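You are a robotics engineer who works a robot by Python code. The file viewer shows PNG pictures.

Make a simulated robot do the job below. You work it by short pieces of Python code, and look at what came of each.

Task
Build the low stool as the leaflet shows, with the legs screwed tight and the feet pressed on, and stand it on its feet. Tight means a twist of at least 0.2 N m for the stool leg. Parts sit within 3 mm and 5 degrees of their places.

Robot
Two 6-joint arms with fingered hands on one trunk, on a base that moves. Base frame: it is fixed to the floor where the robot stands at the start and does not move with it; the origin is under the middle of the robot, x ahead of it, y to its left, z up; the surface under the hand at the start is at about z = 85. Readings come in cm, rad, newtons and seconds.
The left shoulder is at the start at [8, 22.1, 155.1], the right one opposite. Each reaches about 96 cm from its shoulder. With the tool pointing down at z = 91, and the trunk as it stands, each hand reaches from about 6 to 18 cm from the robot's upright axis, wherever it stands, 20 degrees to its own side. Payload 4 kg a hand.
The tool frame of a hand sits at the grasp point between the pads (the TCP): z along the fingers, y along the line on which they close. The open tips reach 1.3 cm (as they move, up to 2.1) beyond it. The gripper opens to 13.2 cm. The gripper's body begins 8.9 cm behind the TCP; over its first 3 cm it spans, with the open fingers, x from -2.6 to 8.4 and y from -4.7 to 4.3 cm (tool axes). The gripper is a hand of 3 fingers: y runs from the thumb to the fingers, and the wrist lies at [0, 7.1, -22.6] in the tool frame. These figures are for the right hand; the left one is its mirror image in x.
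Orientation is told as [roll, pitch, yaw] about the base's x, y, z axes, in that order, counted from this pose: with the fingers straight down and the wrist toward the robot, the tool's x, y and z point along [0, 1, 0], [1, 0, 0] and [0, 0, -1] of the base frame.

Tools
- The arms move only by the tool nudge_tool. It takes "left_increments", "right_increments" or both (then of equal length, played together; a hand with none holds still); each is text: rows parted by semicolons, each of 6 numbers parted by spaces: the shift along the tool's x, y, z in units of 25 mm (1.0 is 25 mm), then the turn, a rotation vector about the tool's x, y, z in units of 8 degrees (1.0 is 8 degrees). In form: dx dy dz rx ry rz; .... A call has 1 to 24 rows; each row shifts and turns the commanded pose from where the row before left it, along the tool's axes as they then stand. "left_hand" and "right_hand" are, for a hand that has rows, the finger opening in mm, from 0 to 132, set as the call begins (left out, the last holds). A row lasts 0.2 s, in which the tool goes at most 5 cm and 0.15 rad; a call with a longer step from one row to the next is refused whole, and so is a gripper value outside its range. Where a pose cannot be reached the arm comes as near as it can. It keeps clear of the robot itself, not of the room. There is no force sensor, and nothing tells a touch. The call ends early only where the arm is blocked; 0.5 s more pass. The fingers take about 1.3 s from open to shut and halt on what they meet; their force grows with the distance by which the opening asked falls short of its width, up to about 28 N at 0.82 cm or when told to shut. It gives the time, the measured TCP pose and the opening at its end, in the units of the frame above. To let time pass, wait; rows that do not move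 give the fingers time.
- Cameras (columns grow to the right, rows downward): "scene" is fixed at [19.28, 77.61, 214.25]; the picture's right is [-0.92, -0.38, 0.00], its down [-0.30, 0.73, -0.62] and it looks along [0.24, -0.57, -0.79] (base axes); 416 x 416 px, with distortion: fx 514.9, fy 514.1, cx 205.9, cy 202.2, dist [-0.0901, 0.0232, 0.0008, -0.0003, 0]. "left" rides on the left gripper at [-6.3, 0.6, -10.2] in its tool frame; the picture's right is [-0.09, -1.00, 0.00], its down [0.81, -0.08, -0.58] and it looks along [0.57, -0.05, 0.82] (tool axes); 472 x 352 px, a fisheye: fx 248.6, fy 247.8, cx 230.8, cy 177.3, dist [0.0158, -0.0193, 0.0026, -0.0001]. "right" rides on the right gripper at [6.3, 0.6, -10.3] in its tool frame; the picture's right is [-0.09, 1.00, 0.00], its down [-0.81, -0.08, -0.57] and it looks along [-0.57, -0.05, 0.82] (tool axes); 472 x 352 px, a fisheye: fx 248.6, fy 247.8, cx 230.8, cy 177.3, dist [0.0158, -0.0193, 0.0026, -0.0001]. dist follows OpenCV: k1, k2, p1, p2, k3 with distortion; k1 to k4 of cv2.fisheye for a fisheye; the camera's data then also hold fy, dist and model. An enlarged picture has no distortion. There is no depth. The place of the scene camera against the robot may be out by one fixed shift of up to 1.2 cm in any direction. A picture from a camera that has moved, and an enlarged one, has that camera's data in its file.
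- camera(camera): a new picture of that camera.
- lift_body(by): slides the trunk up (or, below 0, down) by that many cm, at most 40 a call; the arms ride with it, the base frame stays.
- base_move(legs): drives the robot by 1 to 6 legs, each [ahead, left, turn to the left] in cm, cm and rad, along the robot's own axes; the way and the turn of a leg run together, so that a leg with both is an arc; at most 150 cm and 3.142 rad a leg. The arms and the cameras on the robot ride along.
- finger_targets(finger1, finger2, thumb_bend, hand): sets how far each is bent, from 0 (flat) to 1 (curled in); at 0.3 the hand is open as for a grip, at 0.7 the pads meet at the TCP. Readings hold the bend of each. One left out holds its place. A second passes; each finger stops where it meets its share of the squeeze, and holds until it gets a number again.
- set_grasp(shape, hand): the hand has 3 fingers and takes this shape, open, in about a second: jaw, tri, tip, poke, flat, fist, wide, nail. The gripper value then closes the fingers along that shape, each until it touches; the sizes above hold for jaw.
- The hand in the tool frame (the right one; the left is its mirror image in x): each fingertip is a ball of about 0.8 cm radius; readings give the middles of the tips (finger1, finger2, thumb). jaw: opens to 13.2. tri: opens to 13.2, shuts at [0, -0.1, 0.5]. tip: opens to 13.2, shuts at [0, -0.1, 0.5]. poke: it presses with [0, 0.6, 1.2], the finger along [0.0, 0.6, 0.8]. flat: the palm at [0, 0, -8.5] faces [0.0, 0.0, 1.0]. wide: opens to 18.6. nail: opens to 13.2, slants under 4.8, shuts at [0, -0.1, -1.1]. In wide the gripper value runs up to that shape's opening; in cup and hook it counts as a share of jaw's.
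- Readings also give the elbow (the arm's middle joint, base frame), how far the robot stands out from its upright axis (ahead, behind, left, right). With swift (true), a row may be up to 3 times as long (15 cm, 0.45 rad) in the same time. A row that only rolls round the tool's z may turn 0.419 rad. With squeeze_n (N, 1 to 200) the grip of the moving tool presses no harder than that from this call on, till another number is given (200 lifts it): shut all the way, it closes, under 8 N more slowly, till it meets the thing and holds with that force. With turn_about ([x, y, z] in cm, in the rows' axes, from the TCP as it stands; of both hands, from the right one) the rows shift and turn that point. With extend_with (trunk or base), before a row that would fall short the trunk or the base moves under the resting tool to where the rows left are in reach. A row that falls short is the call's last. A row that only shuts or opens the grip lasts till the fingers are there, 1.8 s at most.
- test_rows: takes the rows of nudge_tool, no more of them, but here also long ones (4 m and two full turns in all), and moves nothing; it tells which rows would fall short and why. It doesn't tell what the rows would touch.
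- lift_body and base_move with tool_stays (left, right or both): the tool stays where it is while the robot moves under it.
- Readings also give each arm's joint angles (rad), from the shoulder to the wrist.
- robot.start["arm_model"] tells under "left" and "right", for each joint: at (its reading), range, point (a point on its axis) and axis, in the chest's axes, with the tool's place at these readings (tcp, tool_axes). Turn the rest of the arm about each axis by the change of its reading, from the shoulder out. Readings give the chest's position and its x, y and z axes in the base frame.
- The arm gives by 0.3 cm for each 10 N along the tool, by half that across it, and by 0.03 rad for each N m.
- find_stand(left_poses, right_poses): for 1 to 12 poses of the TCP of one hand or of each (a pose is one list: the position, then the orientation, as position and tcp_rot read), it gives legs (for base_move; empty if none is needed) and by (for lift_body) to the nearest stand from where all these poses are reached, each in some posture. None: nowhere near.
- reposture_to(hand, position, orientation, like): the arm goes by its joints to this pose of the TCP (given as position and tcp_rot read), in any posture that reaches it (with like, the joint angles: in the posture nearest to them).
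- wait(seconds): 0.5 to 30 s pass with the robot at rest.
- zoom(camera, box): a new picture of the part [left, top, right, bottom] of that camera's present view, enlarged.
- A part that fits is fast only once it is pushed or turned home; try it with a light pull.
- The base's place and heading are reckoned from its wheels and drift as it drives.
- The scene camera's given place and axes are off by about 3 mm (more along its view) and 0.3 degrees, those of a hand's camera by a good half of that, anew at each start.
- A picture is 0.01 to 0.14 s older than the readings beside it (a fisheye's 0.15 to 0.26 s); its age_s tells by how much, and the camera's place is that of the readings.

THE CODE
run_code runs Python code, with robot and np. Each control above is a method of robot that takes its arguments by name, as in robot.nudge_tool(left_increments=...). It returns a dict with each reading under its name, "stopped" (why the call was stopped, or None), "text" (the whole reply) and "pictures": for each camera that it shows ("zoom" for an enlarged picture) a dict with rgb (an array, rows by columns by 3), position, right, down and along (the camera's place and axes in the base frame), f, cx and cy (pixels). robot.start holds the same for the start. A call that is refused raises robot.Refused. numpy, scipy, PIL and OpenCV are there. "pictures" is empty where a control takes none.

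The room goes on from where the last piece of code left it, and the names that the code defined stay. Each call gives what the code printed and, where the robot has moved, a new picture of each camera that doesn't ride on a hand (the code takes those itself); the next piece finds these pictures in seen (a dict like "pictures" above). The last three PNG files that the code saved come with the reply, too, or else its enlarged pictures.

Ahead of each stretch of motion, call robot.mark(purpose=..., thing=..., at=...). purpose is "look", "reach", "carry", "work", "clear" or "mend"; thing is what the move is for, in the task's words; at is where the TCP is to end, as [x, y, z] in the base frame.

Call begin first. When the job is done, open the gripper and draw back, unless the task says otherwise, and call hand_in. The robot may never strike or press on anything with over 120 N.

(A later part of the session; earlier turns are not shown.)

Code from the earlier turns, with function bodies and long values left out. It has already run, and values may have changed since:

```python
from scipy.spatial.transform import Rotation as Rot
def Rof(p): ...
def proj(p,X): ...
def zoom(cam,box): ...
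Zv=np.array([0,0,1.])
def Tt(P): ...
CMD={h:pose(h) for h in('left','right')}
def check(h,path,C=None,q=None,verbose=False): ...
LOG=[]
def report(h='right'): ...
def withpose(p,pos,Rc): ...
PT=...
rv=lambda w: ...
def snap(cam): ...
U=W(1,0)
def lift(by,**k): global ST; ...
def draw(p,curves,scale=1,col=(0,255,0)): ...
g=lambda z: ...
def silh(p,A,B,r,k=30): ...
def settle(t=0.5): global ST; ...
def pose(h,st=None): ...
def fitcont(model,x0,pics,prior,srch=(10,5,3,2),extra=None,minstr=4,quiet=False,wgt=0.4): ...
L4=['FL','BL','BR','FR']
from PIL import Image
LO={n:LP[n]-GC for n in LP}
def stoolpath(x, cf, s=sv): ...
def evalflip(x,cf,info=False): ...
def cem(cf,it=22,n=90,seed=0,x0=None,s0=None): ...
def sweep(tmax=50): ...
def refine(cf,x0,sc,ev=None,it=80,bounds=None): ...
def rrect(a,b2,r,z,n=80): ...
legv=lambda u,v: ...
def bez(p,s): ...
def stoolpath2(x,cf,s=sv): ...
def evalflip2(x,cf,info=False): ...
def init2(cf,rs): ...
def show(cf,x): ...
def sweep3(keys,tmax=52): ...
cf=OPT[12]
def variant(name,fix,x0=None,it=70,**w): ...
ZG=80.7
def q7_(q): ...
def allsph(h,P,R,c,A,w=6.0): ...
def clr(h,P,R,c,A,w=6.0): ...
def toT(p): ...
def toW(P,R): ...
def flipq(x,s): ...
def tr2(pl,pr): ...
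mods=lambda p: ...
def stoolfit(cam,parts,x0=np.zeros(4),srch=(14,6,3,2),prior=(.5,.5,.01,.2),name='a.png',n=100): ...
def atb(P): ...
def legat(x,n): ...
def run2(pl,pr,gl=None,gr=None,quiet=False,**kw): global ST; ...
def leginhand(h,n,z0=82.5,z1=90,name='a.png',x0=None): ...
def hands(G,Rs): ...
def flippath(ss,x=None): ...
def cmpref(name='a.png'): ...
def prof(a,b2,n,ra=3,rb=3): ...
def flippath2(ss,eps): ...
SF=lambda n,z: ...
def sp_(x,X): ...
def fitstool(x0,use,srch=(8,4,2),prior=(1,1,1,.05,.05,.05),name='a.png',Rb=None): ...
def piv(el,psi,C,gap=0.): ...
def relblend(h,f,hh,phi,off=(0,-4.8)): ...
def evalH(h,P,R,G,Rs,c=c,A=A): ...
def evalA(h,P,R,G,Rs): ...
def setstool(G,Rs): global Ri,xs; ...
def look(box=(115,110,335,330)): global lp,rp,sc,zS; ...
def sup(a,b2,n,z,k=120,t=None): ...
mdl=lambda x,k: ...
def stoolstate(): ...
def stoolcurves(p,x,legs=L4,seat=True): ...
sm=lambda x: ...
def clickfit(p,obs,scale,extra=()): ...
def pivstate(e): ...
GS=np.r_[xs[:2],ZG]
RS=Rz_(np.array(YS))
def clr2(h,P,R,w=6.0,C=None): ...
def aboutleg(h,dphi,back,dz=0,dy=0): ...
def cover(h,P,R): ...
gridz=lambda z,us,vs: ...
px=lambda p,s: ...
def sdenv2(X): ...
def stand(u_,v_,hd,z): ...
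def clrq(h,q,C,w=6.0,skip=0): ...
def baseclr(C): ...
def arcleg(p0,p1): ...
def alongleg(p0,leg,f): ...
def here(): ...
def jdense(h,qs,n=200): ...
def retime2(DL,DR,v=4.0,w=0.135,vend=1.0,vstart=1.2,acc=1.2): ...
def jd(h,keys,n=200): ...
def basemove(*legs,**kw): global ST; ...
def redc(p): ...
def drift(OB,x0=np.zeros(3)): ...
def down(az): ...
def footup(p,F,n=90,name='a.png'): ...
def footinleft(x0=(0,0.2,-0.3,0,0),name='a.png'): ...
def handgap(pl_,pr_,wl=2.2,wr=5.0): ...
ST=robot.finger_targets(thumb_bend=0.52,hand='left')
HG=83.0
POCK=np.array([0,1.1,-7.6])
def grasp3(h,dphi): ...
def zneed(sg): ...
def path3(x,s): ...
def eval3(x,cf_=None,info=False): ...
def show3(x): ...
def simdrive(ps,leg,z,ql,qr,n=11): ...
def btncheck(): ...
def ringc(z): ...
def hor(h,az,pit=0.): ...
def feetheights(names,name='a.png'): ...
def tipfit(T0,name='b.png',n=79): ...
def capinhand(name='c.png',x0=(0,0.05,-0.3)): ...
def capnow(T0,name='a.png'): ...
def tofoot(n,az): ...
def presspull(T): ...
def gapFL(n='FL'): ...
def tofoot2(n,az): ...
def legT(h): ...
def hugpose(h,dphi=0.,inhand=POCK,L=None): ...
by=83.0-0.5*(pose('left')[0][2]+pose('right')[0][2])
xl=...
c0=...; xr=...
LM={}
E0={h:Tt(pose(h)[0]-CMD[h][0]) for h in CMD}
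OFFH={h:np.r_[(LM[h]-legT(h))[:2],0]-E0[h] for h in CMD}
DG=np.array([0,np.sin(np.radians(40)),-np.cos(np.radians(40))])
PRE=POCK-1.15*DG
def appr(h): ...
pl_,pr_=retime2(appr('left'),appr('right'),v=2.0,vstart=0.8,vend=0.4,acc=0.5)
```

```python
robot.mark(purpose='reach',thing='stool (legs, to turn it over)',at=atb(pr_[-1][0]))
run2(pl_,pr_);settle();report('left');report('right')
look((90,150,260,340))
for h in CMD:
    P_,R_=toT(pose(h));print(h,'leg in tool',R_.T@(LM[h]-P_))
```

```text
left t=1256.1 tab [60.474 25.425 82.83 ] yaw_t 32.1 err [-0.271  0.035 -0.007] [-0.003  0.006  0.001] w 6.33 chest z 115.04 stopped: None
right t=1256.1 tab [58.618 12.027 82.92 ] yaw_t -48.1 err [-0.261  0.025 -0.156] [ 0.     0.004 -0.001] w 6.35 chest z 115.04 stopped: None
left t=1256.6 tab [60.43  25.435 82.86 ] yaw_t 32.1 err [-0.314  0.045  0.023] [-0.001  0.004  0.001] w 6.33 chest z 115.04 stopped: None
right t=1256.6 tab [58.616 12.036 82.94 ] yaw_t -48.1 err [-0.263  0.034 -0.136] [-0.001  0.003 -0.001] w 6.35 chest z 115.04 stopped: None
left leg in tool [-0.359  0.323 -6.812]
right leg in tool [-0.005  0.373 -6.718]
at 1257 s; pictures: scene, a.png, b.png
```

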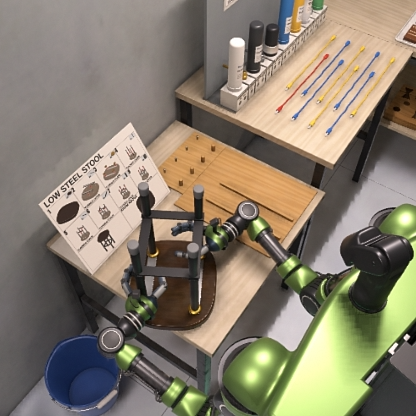

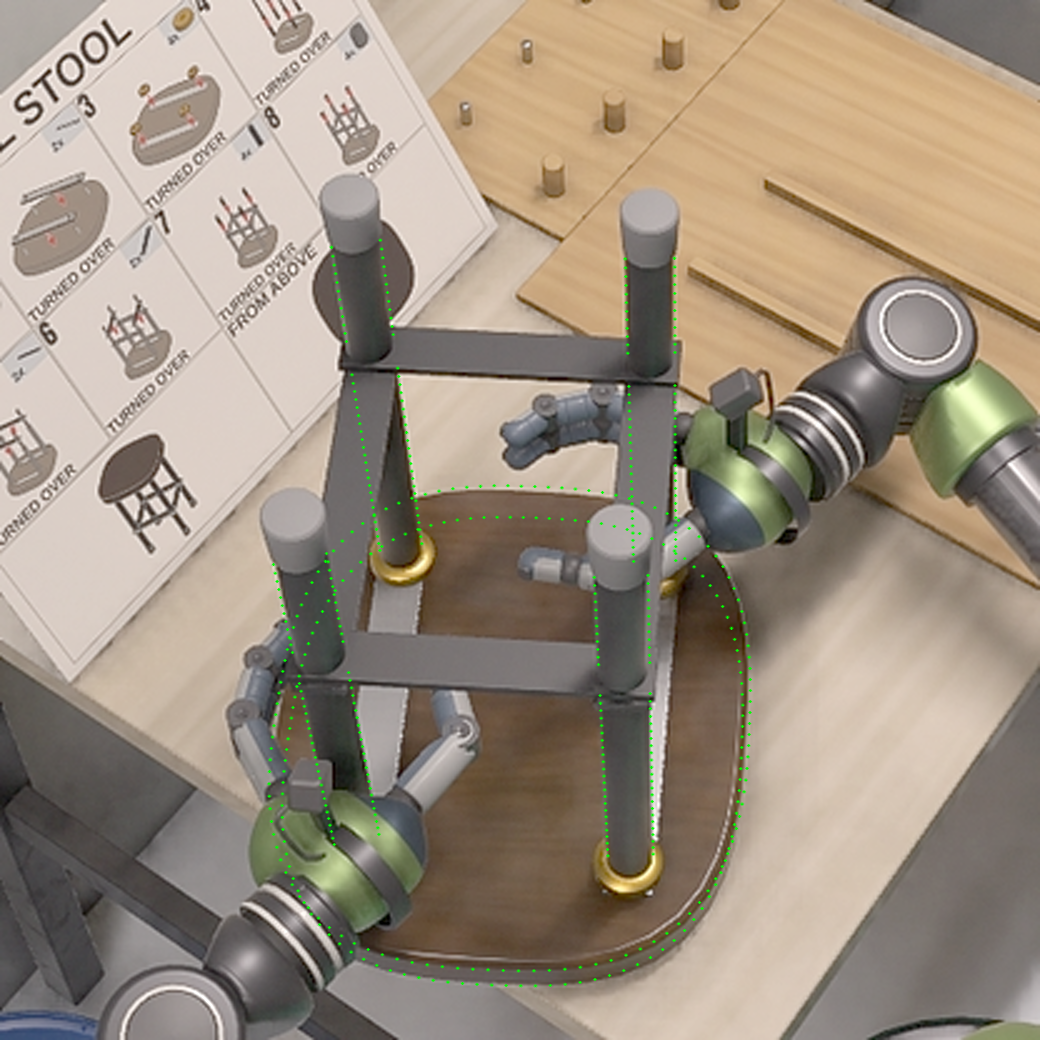

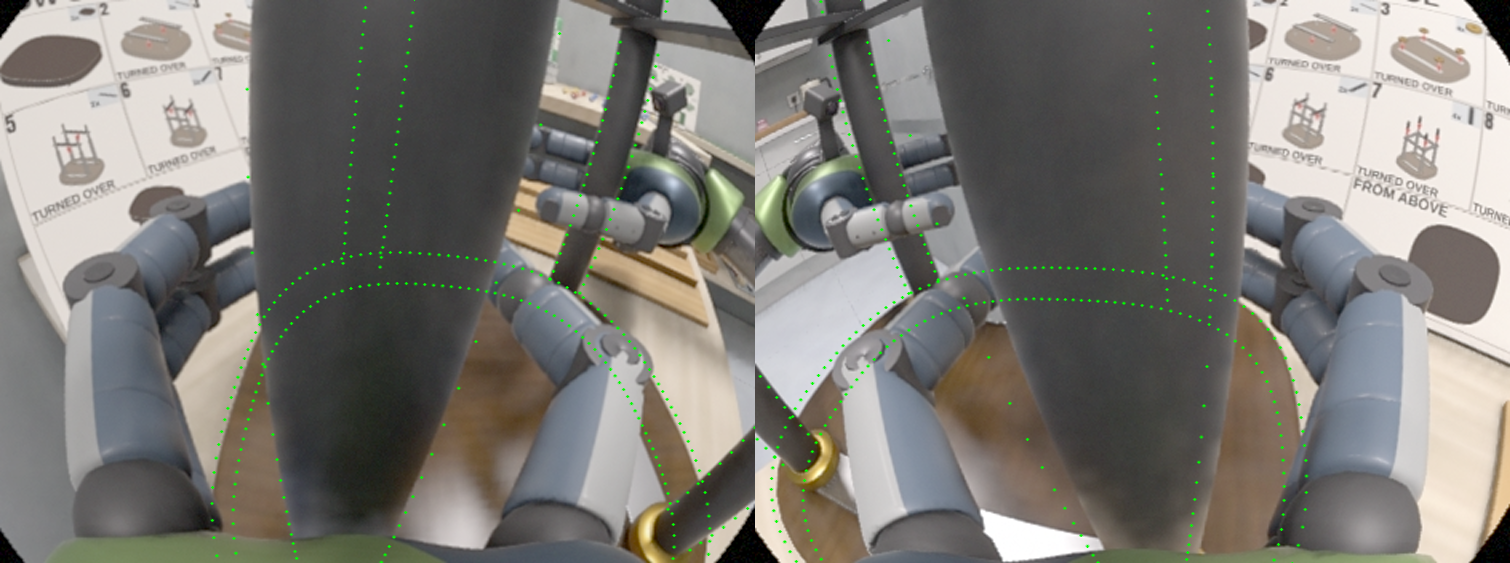

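```python
def legclose(h,x0,name=None,bp=None,srch=(14,7,4,2)):
    bp=bp or snap(h);P,R=pose(h);sg=1 if h=='right' else -1
    f=lambda x,t:P+R@np.array([sg*t,x[0]+x[2]*t,x[1]+x[3]*t])
    model=lambda x,k:silh(bp,f(x,-2.5),f(x,1.0),1.24,20)+silh(bp,f(x,4.2),f(x,6.3),1.24,24)
    x=fitcont(model,np.array(x0,float),[bp],np.array([.5,.5,.05,.05]),srch=srch,minstr=2.5);print(h,'leg in hand y,z,slopes',x)
    return x,draw(dict(bp,rgb=g(bp)),model(x,0),1.6)
XL={};ims=[]
for h in('left','right'):
    XL[h],im=legclose(h,[0.36,-6.75,0,0]);ims.append(im)
Image.fromarray(np.hstack(ims)).save('a.png')
```

```text
fit {0: (88, 0.05)}
left leg in hand y,z,slopes [ 0.32  -6.767 -0.004 -0.004]
fit {0: (88, 0.21)}
right leg in hand y,z,slopes [ 0.409 -6.704 -0.003 -0.004]
at 1257 s; pictures: a.png
```

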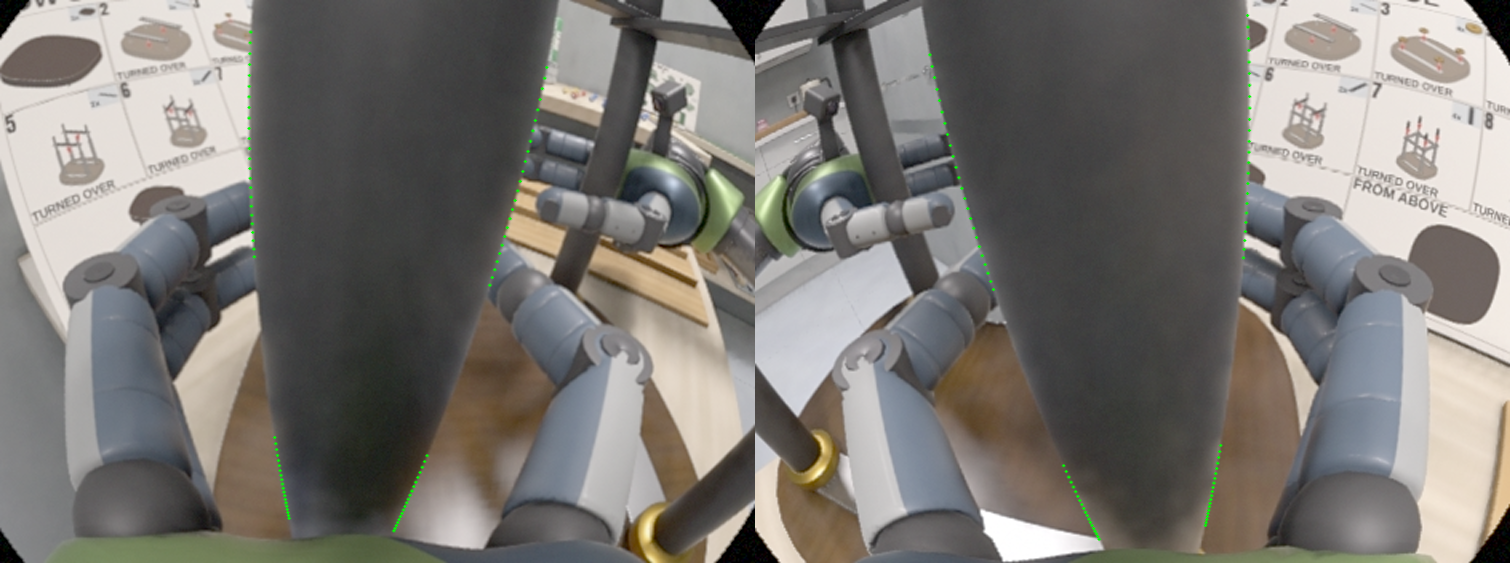

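```python
E0={h:Tt(pose(h)[0]-CMD[h][0]) for h in CMD};ER0={h:Tt(Rot.from_matrix(pose(h)[1]@CMD[h][1].T).as_rotvec()) for h in CMD}
for h in CMD:
    P_,R_=toT(pose(h));LM[h]=P_+R_@np.r_[0,XL[h][:2]];OFFH[h]=np.r_[(LM[h]-legT(h))[:2],0]-E0[h];print(h,LM[h],OFFH[h])
PK={h:POCK.copy() for h in CMD};G0=np.r_[GS[:2],ZG]
def hugcmd(h,G,Rs,F,short=0.):
    Rg=grasp3(h,np.array(0.))[1];R_=Rs@Rg;L=G+Rs@np.r_[LO[cf[h]],HG-ZG]+OFFH[h];P_=L-R_@(PK[h]-short*DG)
    f=F*DG;m=np.cross(PK[h],f)/100
    return toW(P_-R_@(f*[0.015,0.015,0.03]),R_@rv(-0.03*m))
def forces():
    out={}
    for h in('left','right'):
        P_,R_=toT(pose(h));Pc,Rc=toT(CMD[h]);e=R_.T@(P_-Pc-E0[h]);f=e/[0.015,0.015,0.03];m=R_.T@(Rot.from_matrix(R_@Rc.T).as_rotvec()-ER0[h])/0.03
        ml=m-np.cross(PK[h],f)/100;out[h]=(R_@f,f,m)
        print(h,'f tool',f.round(1),'hug %.1f'%(f@DG),'f table',(R_@f).round(1),'m tool',m.round(2),'m about leg pt',ml.round(2),'w',ST[h+'_width'],'bend',ST[h+'_bend'])
    return out
def legs2(name='a.png'):
    ims=[]
    for h in('left','right'):
        XL[h],im=legclose(h,np.r_[PK[h][1:],0,0] if XL[h][1]>-7 else XL[h],srch=(24,12,6,3,2));ims.append(im)
    Image.fromarray(np.hstack(ims)).save(name)
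seq=[(0,1.1),(0,1.0),(0,0.8),(0,0.55),(0,0.3),(0,0.1),(3,0),(8,0),(12,0),(15,0)]
pl_=[hugcmd('left',G0,RS,F,s) for F,s in seq];pr_=[hugcmd('right',G0,RS,F,s) for F,s in seq]
print([np.linalg.norm(p_[0][0]-CMD[h][0]).round(2) for h,p_ in(('left',pl_),('right',pr_))])
robot.mark(purpose='reach',thing='stool (hold two legs in the palms)',at=atb(pr_[-1][0]))
run2(pl_,pr_,gl=0,gr=0,squeeze_n=200);settle();fo=forces();legs2()
```

```text
left [57.109 31.339 82.864] [ 0.384 -0.136 -0.023]
right [53.9    7.254 82.958] [ 0.498 -0.249  0.136]
[np.float64(0.16), np.float64(0.08)]
left t=1259.1 tab [60.4   24.057 83.03 ] yaw_t 32.8 err [-0.175  0.161  0.053] [ 0.     0.001 -0.004] w 0.62 chest z 115.04 stopped: None
right t=1259.1 tab [59.087 13.297 83.14 ] yaw_t -48.8 err [-0.149 -0.163  0.004] [0.004 0.002 0.004] w 0.6 chest z 115.04 stopped: None
left f tool [-2.  14.1  0.3] hug 8.8 f table [12.   7.3  2. ] m tool [0.27 0.07 0.1 ] m about leg pt [-0.8  -0.09  0.08] w 0.29 bend [0.72, 0.72, 0.78]
right f tool [ 9.4 15.8 -0.6] hug 10.6 f table [ 10.  -12.3   9.3] m tool [0.24 0.13 0.1 ] m about leg pt [-0.95  0.85  0.2 ] w 0.3 bend [0.73, 0.72, 0.79]
fit {0: (62, 0.04)}
left leg in hand y,z,slopes [ 1.212 -7.807 -0.003 -0.002]
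fit {0: (53, 0.21)}
right leg in hand y,z,slopes [ 1.129 -7.926 -0.005  0.003]
at 1260 s; pictures: scene, a.png
```

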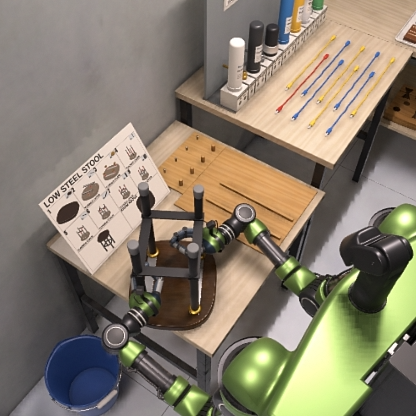

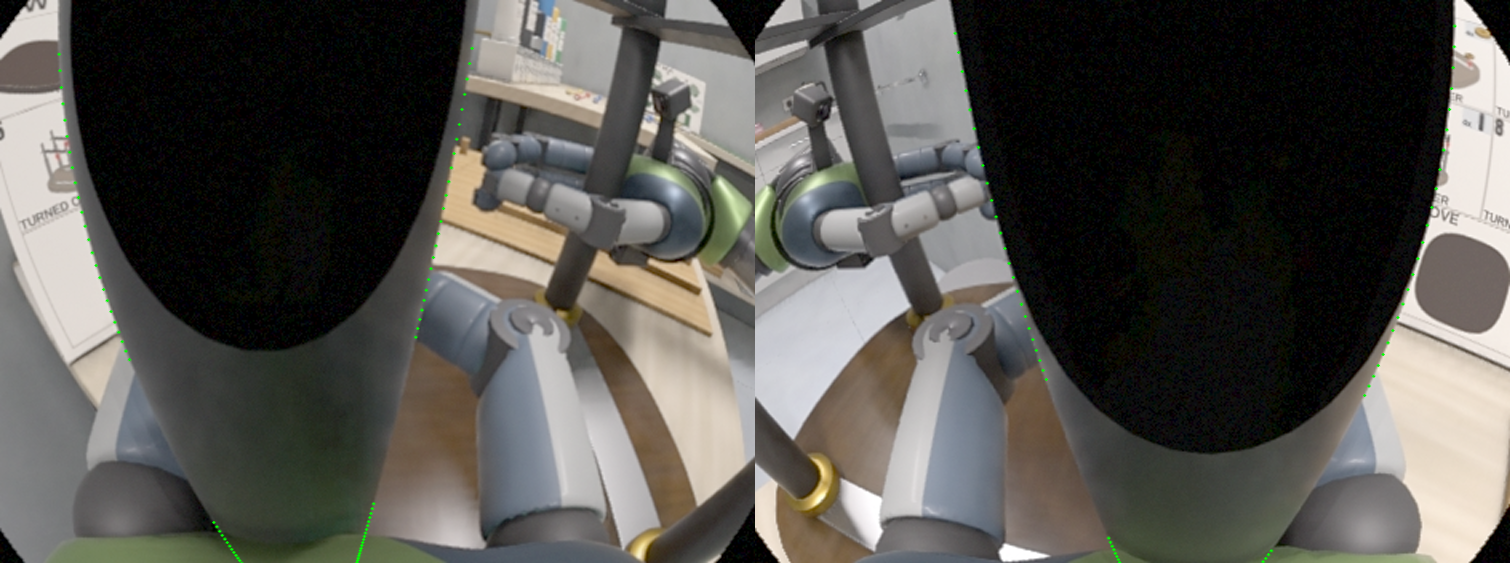

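```python
def hugto(F0,F1,PK1,n,G=None,Rs=None):
    G=G0 if G is None else G;Rs=RS if Rs is None else Rs
    PK0={h:PK[h].copy() for h in PK};pl_=[];pr_=[]
    for s in prof(0,1,n,1.5,1.5):
        for h in PK:PK[h]=PK0[h]*(1-s)+np.array(PK1[h])*s
        pl_.append(hugcmd('left',G,Rs,F0+(F1-F0)*s));pr_.append(hugcmd('right',G,Rs,F0+(F1-F0)*s))
    run2(pl_,pr_,quiet=True);settle();report('left');report('right')
hugto(15,25,{'left':[0,1.2,-7.85],'right':[0,1.2,-7.85]},4);fo=forces();legs2()
```

```text
left t=1261.3 tab [60.575 23.894 83.1  ] yaw_t 32.5 err [-0.089  0.509  0.123] [-0.003  0.005 -0.022] w 0.07 chest z 115.04 stopped: None
right t=1261.3 tab [59.238 13.478 83.18 ] yaw_t -49.0 err [-0.223 -0.448  0.044] [0.002 0.    0.015] w 0.27 chest z 115.04 stopped: None
left f tool [-6.8 29.3 -9. ] hug 25.7 f table [19.9 23.4  6.7] m tool [ 0.77  0.   -0.07] m about leg pt [-1.42 -0.53 -0.15] w 0.07 bend [0.72, 0.72, 0.76]
right f tool [12.1 26.  -9.6] hug 24.0 f table [  9.9 -25.9  12. ] m tool [0.53 0.13 0.04] m about leg pt [-1.39  1.08  0.18] w 0.27 bend [0.73, 0.72, 0.78]
fit {0: (52, 0.03)}
left leg in hand y,z,slopes [ 1.216 -8.077 -0.005  0.001]
fit {0: (44, 0.28)}
right leg in hand y,z,slopes [ 1.124 -8.123  0.006  0.016]
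at 1261 s; pictures: scene, a.png
```

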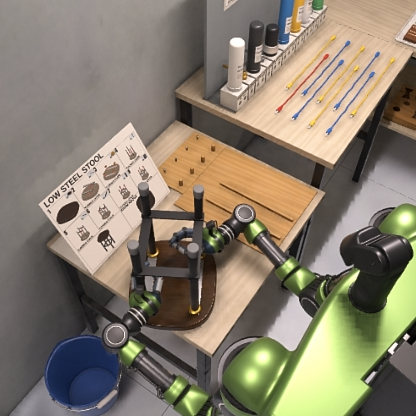

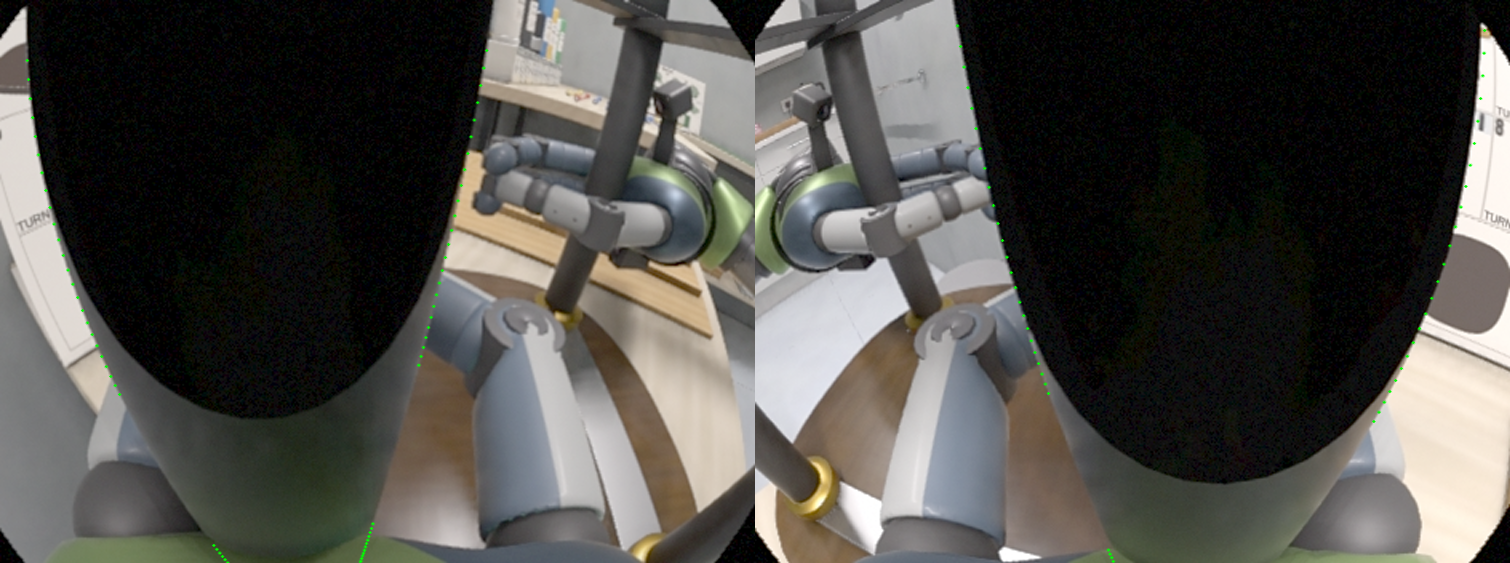

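```python
hugto(25,36,{'left':[0,1.2,-8.1],'right':[0,1.15,-8.15]},4);fo=forces();legs2('c.png')
look((90,150,260,340))
print(ST['left_fingertips'],ST['right_fingertips'])
```

```text
left t=1263.0 tab [60.606 23.686 83.06 ] yaw_t 32.8 err [-0.234  0.783  0.083] [-0.001  0.004 -0.033] w 0.07 chest z 115.04 stopped: None
right t=1263.0 tab [59.252 13.461 83.27 ] yaw_t -49.3 err [-0.582 -0.877  0.134] [ 0.004 -0.001  0.025] w 0.27 chest z 115.04 stopped: None
left f tool [ -4.1  31.1 -19.3] hug 34.7 f table [15.8 33.   4. ] m tool [1.14 0.03 0.  ] m about leg pt [-1.14 -0.29 -0.05] w 0.07 bend [0.72, 0.72, 0.76]
right f tool [ 18.2  32.1 -27.8] hug 42.0 f table [ -0.2 -42.6  18.1] m tool [0.87 0.2  0.04] m about leg pt [-1.43  1.69  0.25] w 0.27 bend [0.73, 0.72, 0.78]
fit {0: (48, 0.12)}
left leg in hand y,z,slopes [ 1.276 -8.223 -0.013 -0.005]
fit {0: (40, 0.38)}
right leg in hand y,z,slopes [ 1.097 -8.275  0.016  0.029]
[[-1.13, 0.42, 0.37], [1.18, 0.56, 0.25], [-0.02, 0.34, -0.27]] [[1.22, 0.39, 0.12], [-1.26, 0.53, 0.22], [-0.03, 0.26, -0.24]]
at 1263 s; pictures: scene, c.png, a.png, b.png
```

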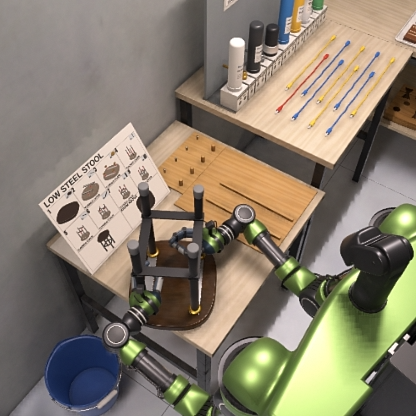

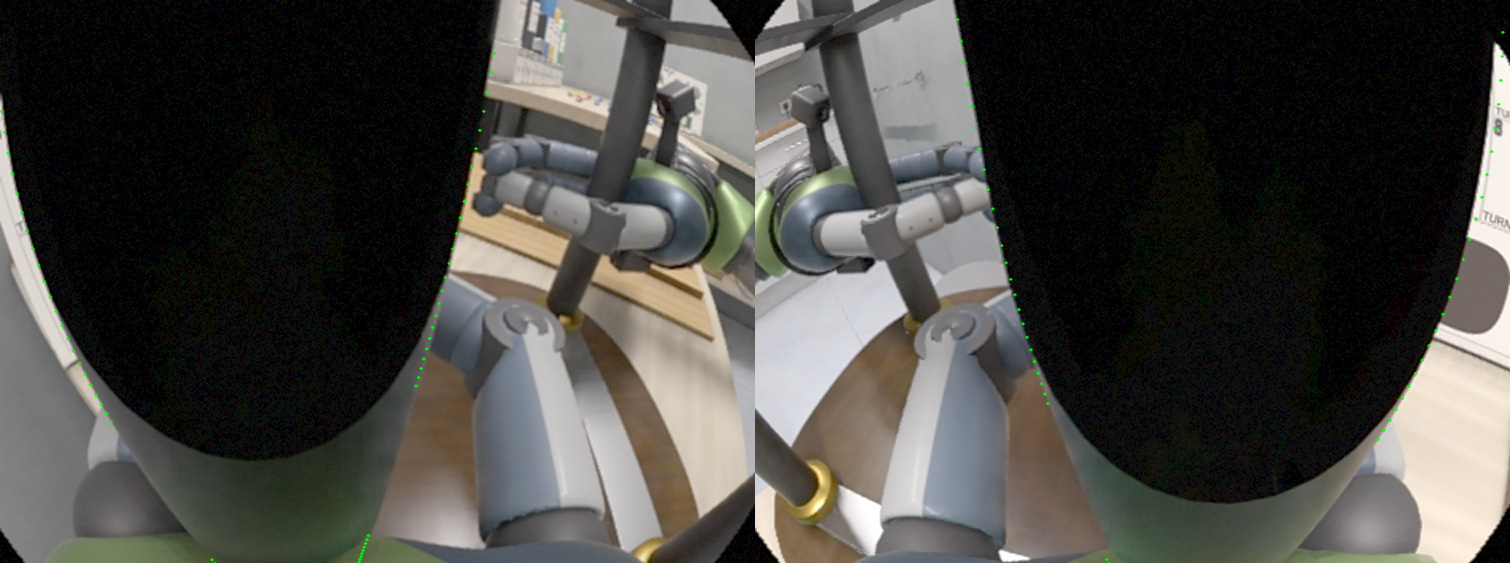

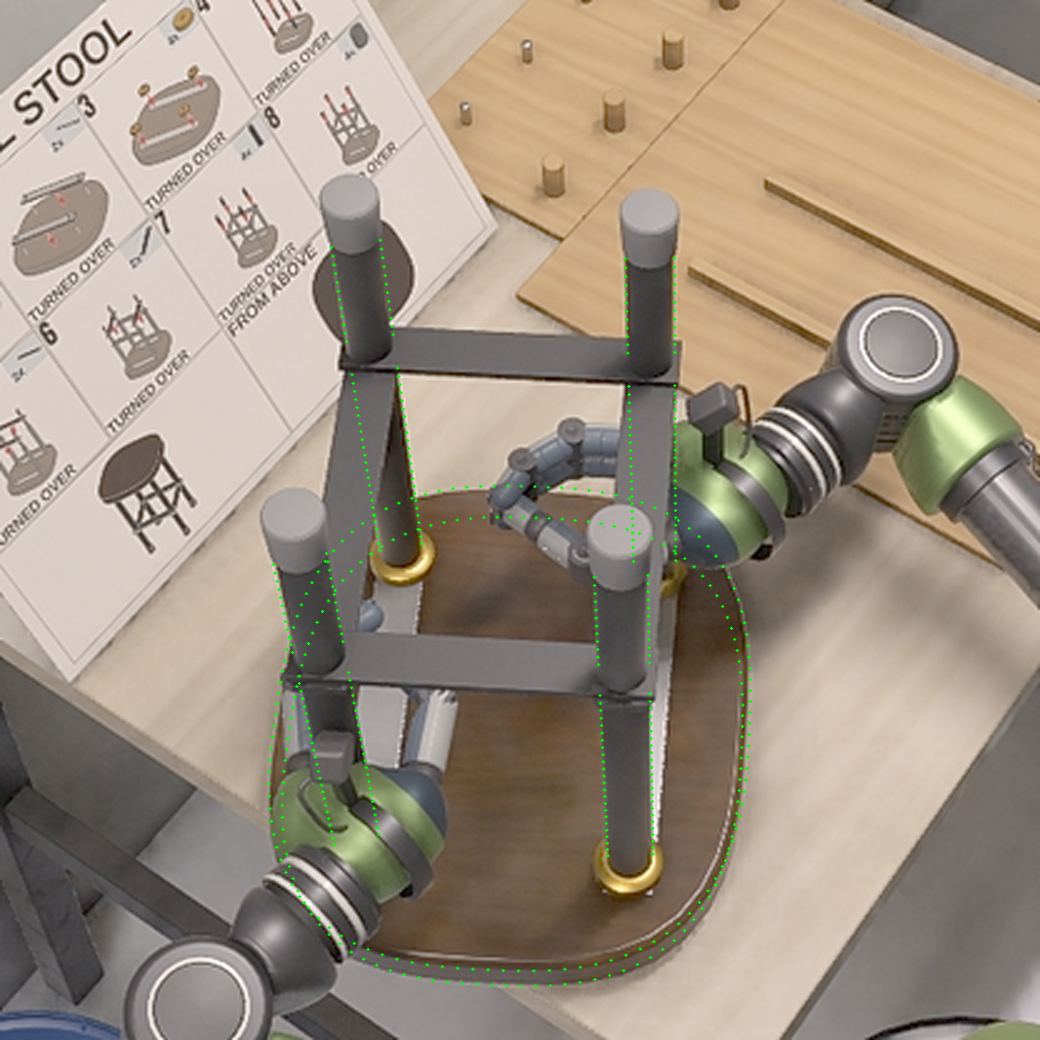

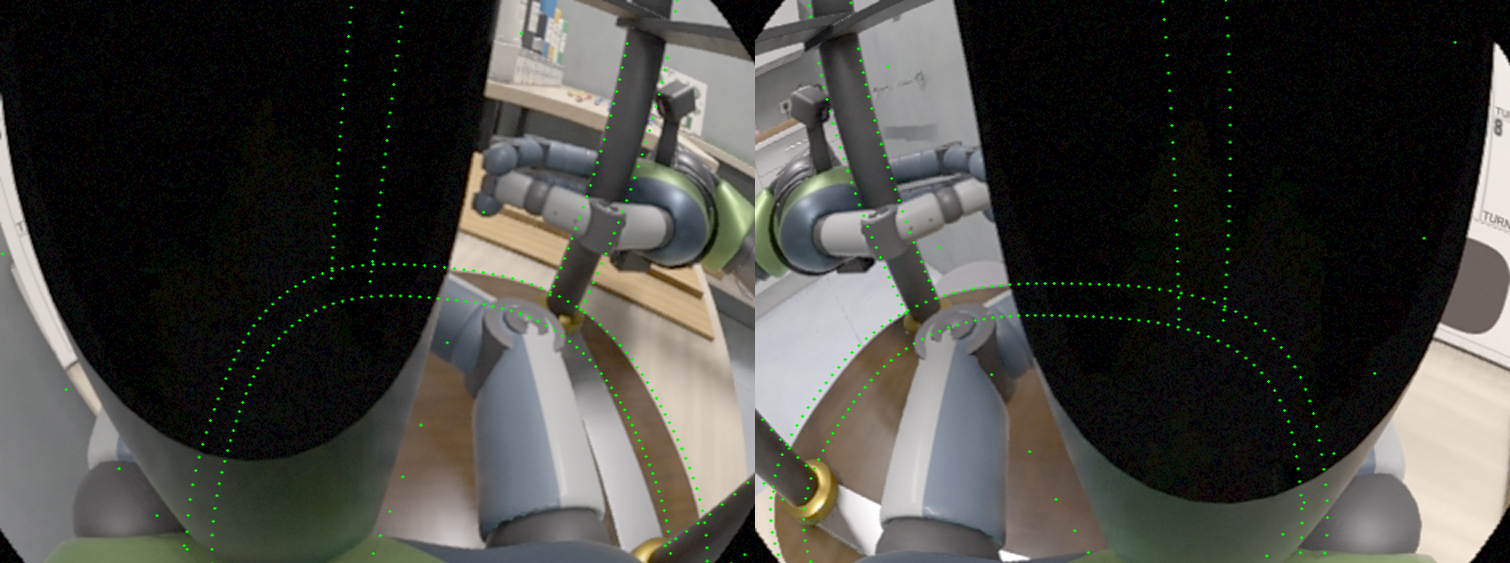

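```python
FH=36
def relstool(tag):
    """stool pose from both hand cameras (far legs, washers) """
    lp=snap('left');rp=snap('right');return lp,rp
lpA=snap('left');rpA=snap('right');scA=snap('scene');zA=zoom('scene',(90,150,260,340));zLA=zoom('left',(290,0,472,240));zRA=zoom('right',(0,0,182,240))
PA={h:toT(pose(h)) for h in CMD}
pl_=[hugcmd('left',G0+[0,0,z],RS,FH) for z in prof(0,1.7,6,2.5,2)];pr_=[hugcmd('right',G0+[0,0,z],RS,FH) for z in prof(0,1.7,6,2.5,2)]
robot.mark(purpose='carry',thing='stool (lift and turn it over)',at=atb(pr_[-1][0]))
run2(pl_,pr_,quiet=True);settle();report('left');report('right');fo=forces()
zB=zoom('scene',(90,150,260,340));zLB=zoom('left',(290,0,472,240));zRB=zoom('right',(0,0,182,240))
def side(*ims,name='a.png',h=620):
    Image.fromarray(np.hstack([np.array(Image.fromarray(i).resize((int(i.shape[1]*h/i.shape[0]),h),Image.LANCZOS)) for i in ims])).save(name)
side(g(zA),g(zB),name='a.png',h=800);side(g(zLA),g(zLB),g(zRA),g(zRB),name='b.png',h=520)
for h in CMD:print(h,'rose',toT(pose(h))[0]-PA[h][0])
```

```text
left t=1265.3 tab [60.693 23.79  84.03 ] yaw_t 33.3 err [-0.147  0.887 -0.647] [-0.049 -0.006 -0.022] w 0.07 chest z 114.77 stopped: None
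right t=1265.3 tab [59.442 13.57  84.06 ] yaw_t -49.4 err [-0.393 -0.768 -0.776] [ 0.037 -0.023  0.022] w 0.27 chest z 114.77 stopped: None
left f tool [ 41.9  41.2 -21.3] hug 42.8 f table [ 22.9  38.4 -43.7] m tool [ 0.8  -1.49 -0.62] m about leg pt [-2.28  1.9  -0.12] w 0.07 bend [0.72, 0.72, 0.76]
right f tool [-40.4  35.6 -21.5] hug 39.4 f table [  7.7 -39.5 -41.8] m tool [0.79 1.46 0.45] m about leg pt [-1.86 -1.83 -0.01] w 0.27 bend [0.73, 0.72, 0.78]
left rose [0.088 0.104 0.97 ]
right rose [0.189 0.109 0.79 ]
at 1265 s; pictures: scene, a.png
```

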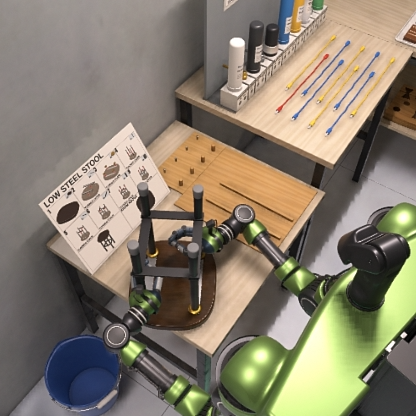

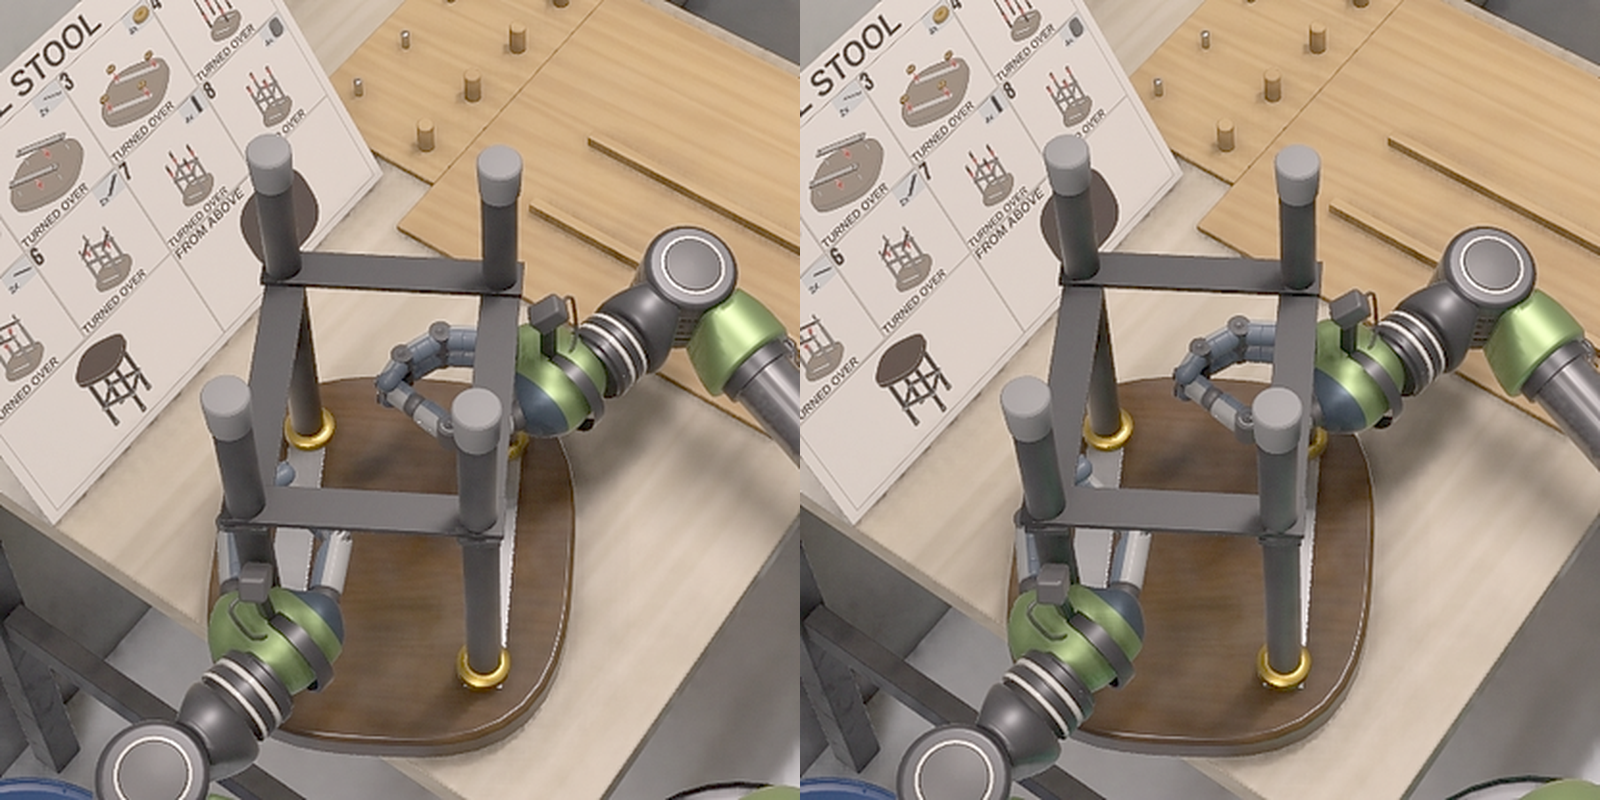

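```python
side(g(zLA),g(zLB),name='a.png',h=700);side(g(zRA),g(zRB),name='b.png',h=700)
import cv2
def shift(a,b2,box):
    x0,y0,x1,y1=box;A=cv2.cvtColor(a['rgb'],cv2.COLOR_RGB2GRAY).astype(np.float32)[y0:y1,x0:x1];B=cv2.cvtColor(b2['rgb'],cv2.COLOR_RGB2GRAY).astype(np.float32)[y0:y1,x0:x1]
    M=np.eye(2,3,dtype=np.float32);cc,M=cv2.findTransformECC(A,B,M,cv2.MOTION_TRANSLATION);return M[:,2].round(2),round(cc,3)
print(zA['rgb'].shape)
for nm,box in dict(BRfoot=(120,65,160,105),FRfoot=(240,70,280,110),BLfoot=(98,190,135,230),FLfoot=(228,198,268,238),FLwash=(230,332,272,365),BRwash=(143,208,180,240)).items():print(nm,shift(zA,zB,box))
for n in L4:
    X=np.r_[PT[n][:2],107.];zz=withpose(dict(zA),scA['position'],Rof(scA));print(n,proj(zz,X),proj(zz,X+Zv)-proj(zz,X),proj(zz,X+U)-proj(zz,X))
```

```text
(416, 416, 3)
BRfoot (array([-0.61,  0.15], dtype=float32), 0.994)
FRfoot (array([-0.91, -0.23], dtype=float32), 0.99)
BLfoot (array([-0.15,  0.33], dtype=float32), 0.989)
FLfoot (array([ 0.06, -0.39], dtype=float32), 0.982)
FLwash (array([ 0.17, -0.34], dtype=float32), 0.99)
BRwash (array([-0.85,  0.22], dtype=float32), 0.988)
FL [247.4   213.411] [-0.162 -4.821] [-7.186 -4.132]
BL [116.171 206.506] [-0.977 -4.843] [-6.803 -4.096]
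BR [139.252  79.247] [-0.763 -5.159] [-6.292 -3.441]
FR [259.183  85.246] [-0.081 -5.146] [-6.613 -3.47 ]
at 1265 s; pictures: a.png, b.png
```

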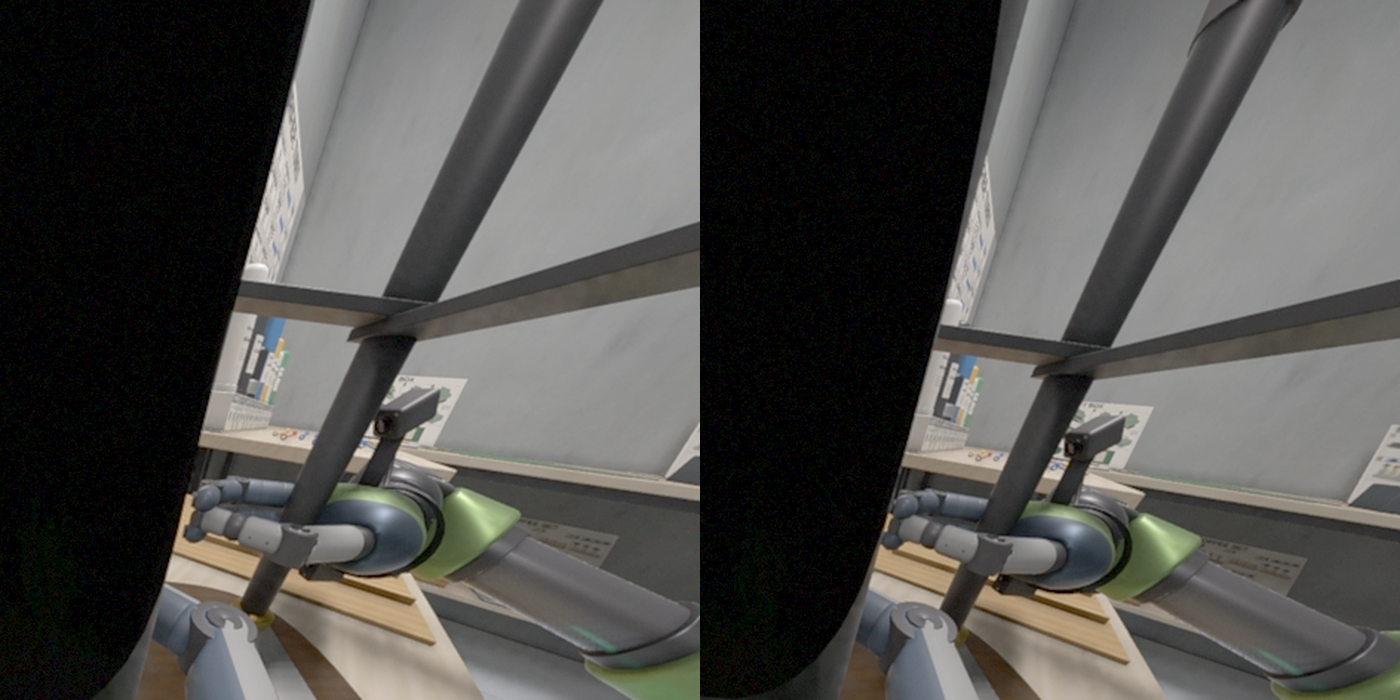

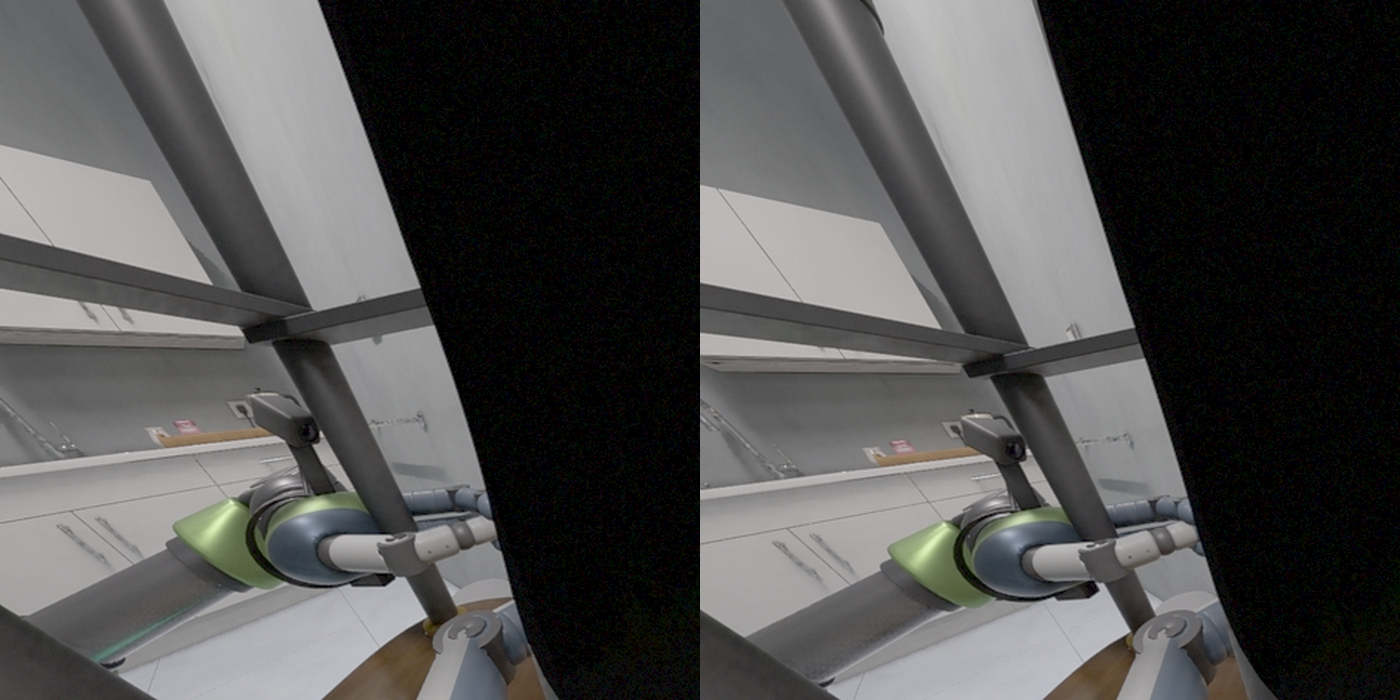

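```python
print(len(LOG))
rows=[]
for i,(h,c,st) in enumerate(LOG):
    try:
        for hh in (['left','right'] if h=='both' else [h]):
            cc=c[hh] if h=='both' else c
            P_,R_=pose(hh,st) if 'st' in pose.__code__.co_varnames else (None,None)
            rows.append((i,hh,st['clock'],np.linalg.norm(P_-cc[0]),np.linalg.norm(Rot.from_matrix(R_@cc[1].T).as_rotvec()),st['stopped']))
    except Exception as e: err=e
for r in rows:
    if r[5] or (r[2]>600 and (r[4]>0.02)):print(r[0],r[1],r[2],round(r[3],2),round(r[4],3),r[5])
print([ (i,st['text'].split('\n')[0:2],st['text'].split('\n')[-1]) for i,(h,c,st) in enumerate(LOG) if st['stopped']])
```

```text
356
156 right 600.2 2.97 0.021 None
157 right 606.2 2.89 0.026 None
159 right 617.3 2.84 0.022 None
163 right 641.5 2.86 0.023 None
164 right 648.7 3.08 0.021 None
165 right 650.9 3.23 0.022 None
166 right 656.5 3.09 0.023 None
167 right 661.3 3.02 0.031 None
168 right 669.0 2.21 0.032 None
169 right 675.9 2.68 0.031 None
170 right 679.4 2.79 0.031 None
171 right 681.6 2.7 0.027 None
172 right 687.2 2.61 0.027 None
173 right 690.5 2.69 0.028 None
174 right 693.4 2.84 0.028 None
175 right 695.6 2.77 0.026 None
176 right 698.8 2.79 0.026 None
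177 right 702.0 2.89 0.028 None
178 right 705.6 2.71 0.028 None
179 right 712.4 3.13 0.027 None
180 right 714.1 3.03 0.026 None
181 right 716.1 2.97 0.026 None
182 right 717.5 3.04 0.026 None
183 right 719.4 2.94 0.027 None
184 right 721.4 3.07 0.026 None
185 right 727.8 3.17 0.023 None
186 right 731.5 3.09 0.024 None
187 right 733.7 2.95 0.024 None
188 right 735.3 3.01 0.024 None
189 right 738.1 3.02 0.022 None
192 right 744.4 3.33 0.029 None
193 right 747.0 3.26 0.031 None
194 right 749.6 3.4 0.031 None
195 right 750.6 3.21 0.031 None
196 right 751.7 3.21 0.031 None
197 right 754.5 3.27 0.021 None
198 right 761.8 3.39 0.023 None
201 right 767.8 3.25 0.021 None
202 right 769.9 3.29 0.021 None
203 right 774.4 3.03 0.028 None
204 right 779.5 3.01 0.026 None
205 right 781.3 2.95 0.024 None
206 right 782.4 2.97 0.024 None
207 right 785.0 2.9 0.024 None
208 right 790.9 2.91 0.026 None
209 right 792.9 3.26 0.022 None
210 right 794.1 3.2 0.02 None
211 right 796.3 3.22 0.028 None
212 right 798.9 3.25 0.027 None
213 right 800.9 3.18 0.026 None
214 right 804.4 3.12 0.023 None
215 right 808.4 2.83 0.025 None
216 right 810.0 2.63 0.024 None
217 right 812.7 2.51 0.029 None
218 right 814.3 2.56 0.027 None
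219 right 815.4 2.68 0.026 None
220 right 817.2 2.65 0.024 None
221 right 818.8 2.64 0.024 None
222 right 819.8 2.76 0.023 None
223 right 823.9 2.63 0.027 None
224 right 827.4 2.73 0.023 None
225 right 828.9 2.65 0.024 None
226 right 832.2 2.81 0.024 None
227 right 835.4 2.72 0.024 None
228 right 840.6 2.87 0.027 None
229 right 841.9 3.06 0.027 None
230 right 843.5 3.0 0.027 None
231 right 846.1 3.04 0.025 None
232 right 848.1 2.88 0.026 None
233 right 851.4 2.94 0.03 None
234 right 854.1 3.37 0.027 None
235 right 855.9 3.33 0.027 None
236 right 859.3 3.26 0.027 None
237 right 864.2 2.99 0.021 None
238 right 866.3 3.11 0.024 None
239 right 868.8 3.15 0.021 None
240 right 872.0 3.11 0.028 None
241 right 875.9 3.41 0.022 None
242 right 877.9 3.39 0.022 None
243 right 884.5 3.38 0.024 None
244 right 885.9 3.41 0.024 None
245 right 888.0 3.24 0.025 None
246 right 890.6 3.4 0.025 None
247 right 893.5 3.34 0.023 None
248 right 897.3 3.23 0.023 None
249 right 899.2 3.27 0.023 None
250 right 905.8 2.69 0.021 None
253 right 913.4 2.74 0.026 None
254 right 917.0 3.32 0.025 None
255 right 919.7 3.22 0.025 None
256 right 926.8 3.11 0.02 None
258 right 930.3 3.04 0.021 None
259 right 933.0 3.08 0.02 None
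260 right 935.8 3.05 0.021 None
261 right 939.4 2.55 0.023 None
262 right 941.1 2.49 0.023 None
263 right 943.7 2.54 0.023 None
264 right 948.1 3.04 0.026 None
265 right 949.9 2.97 0.026 None
266 right 952.0 2.82 0.026 None
267 right 954.2 2.91 0.026 None
268 right 955.9 3.07 0.024 None
269 right 957.3 3.13 0.027 None
270 right 958.6 3.03 0.026 None
271 right 959.8 3.01 0.026 None
272 right 960.7 2.98 0.026 None
273 right 963.2 3.04 0.025 None
274 right 966.8 3.23 0.028 None
275 right 968.5 3.12 0.028 None
276 right 972.1 3.14 0.028 None
277 right 976.7 3.29 0.02 None
278 right 978.5 3.24 0.02 None
279 right 980.8 3.42 0.02 None
281 right 985.4 3.46 0.023 None
282 right 986.3 3.43 0.022 None
283 right 989.1 3.28 0.025 None
284 right 992.3 3.61 0.026 None
285 right 995.7 3.62 0.026 None
286 right 1002.2 3.21 0.024 None
287 right 1004.1 3.12 0.024 None
288 right 1006.0 3.23 0.024 None
289 right 1008.9 3.51 0.023 None
290 right 1010.5 3.21 0.022 None
291 right 1011.3 3.21 0.022 None
292 right 1012.2 3.17 0.022 None
293 right 1014.7 3.16 0.023 None
294 right 1018.9 3.61 0.025 None
295 right 1020.7 3.6 0.025 None
296 right 1026.6 3.5 0.02 None
297 right 1028.2 3.51 0.027 None
298 right 1030.1 3.46 0.026 None
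299 right 1032.9 3.69 0.029 None
300 right 1034.5 3.64 0.029 None
301 right 1041.6 3.05 0.028 None
302 left 1049.3 3.33 0.042 None
303 left 1050.2 3.3 0.035 None
304 left 1056.8 3.33 0.041 None
304 right 1056.8 2.45 0.036 None
305 left 1059.3 3.38 0.041 None
305 right 1059.3 2.64 0.036 None
306 left 1061.1 3.39 0.042 None
306 right 1061.1 2.51 0.038 None
307 left 1064.8 3.25 0.034 None
307 right 1064.8 2.6 0.029 None
308 left 1066.6 17.49 1.986 stopped in row 6 (left hand): the arm was blocked; the commanded pose is now the measured one
308 right 1066.6 18.55 2.016 stopped in row 6 (left hand): the arm was blocked; the commanded pose is now the measured one
309 left 1074.9 3.48 0.045 None
309 right 1074.9 2.53 0.043 None
310 left 1079.5 4.02 0.027 None
310 right 1079.5 2.7 0.048 None
311 left 1091.4 3.6 0.059 None
311 right 1091.4 2.89 0.032 None
312 left 1106.5 3.62 0.038 None
312 right 1106.5 2.96 0.035 None
313 left 1112.4 2.85 0.032 None
313 right 1112.4 2.87 0.039 None
314 left 1113.3 2.63 0.038 None
314 right 1113.3 2.87 0.039 None
315 left 1117.1 2.31 0.031 None
315 right 1117.1 2.39 0.035 None
316 left 1137.5 1.69 0.023 None
317 left 1142.2 1.55 0.021 None
318 left 1146.5 1.68 0.021 None
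319 left 1151.9 2.44 0.026 None
319 right 1151.9 2.06 0.022 None
320 right 1155.1 2.08 0.022 None
321 right 1157.4 1.94 0.021 None
322 left 1163.8 1.85 0.02 None
354 left 1262.5 0.82 0.031 None
354 right 1262.5 1.06 0.025 None
355 left 1264.8 1.1 0.056 None
355 right 1264.8 1.17 0.05 None
[(308, ['clock: 1066.6', 'left_position: [59.46, -0.57, 114.8]'], 'stopped in row 6 (left hand): the arm was blocked; the commanded pose is now the measured one')]
at 1265 s; pictures: none, as the robot has not moved
```

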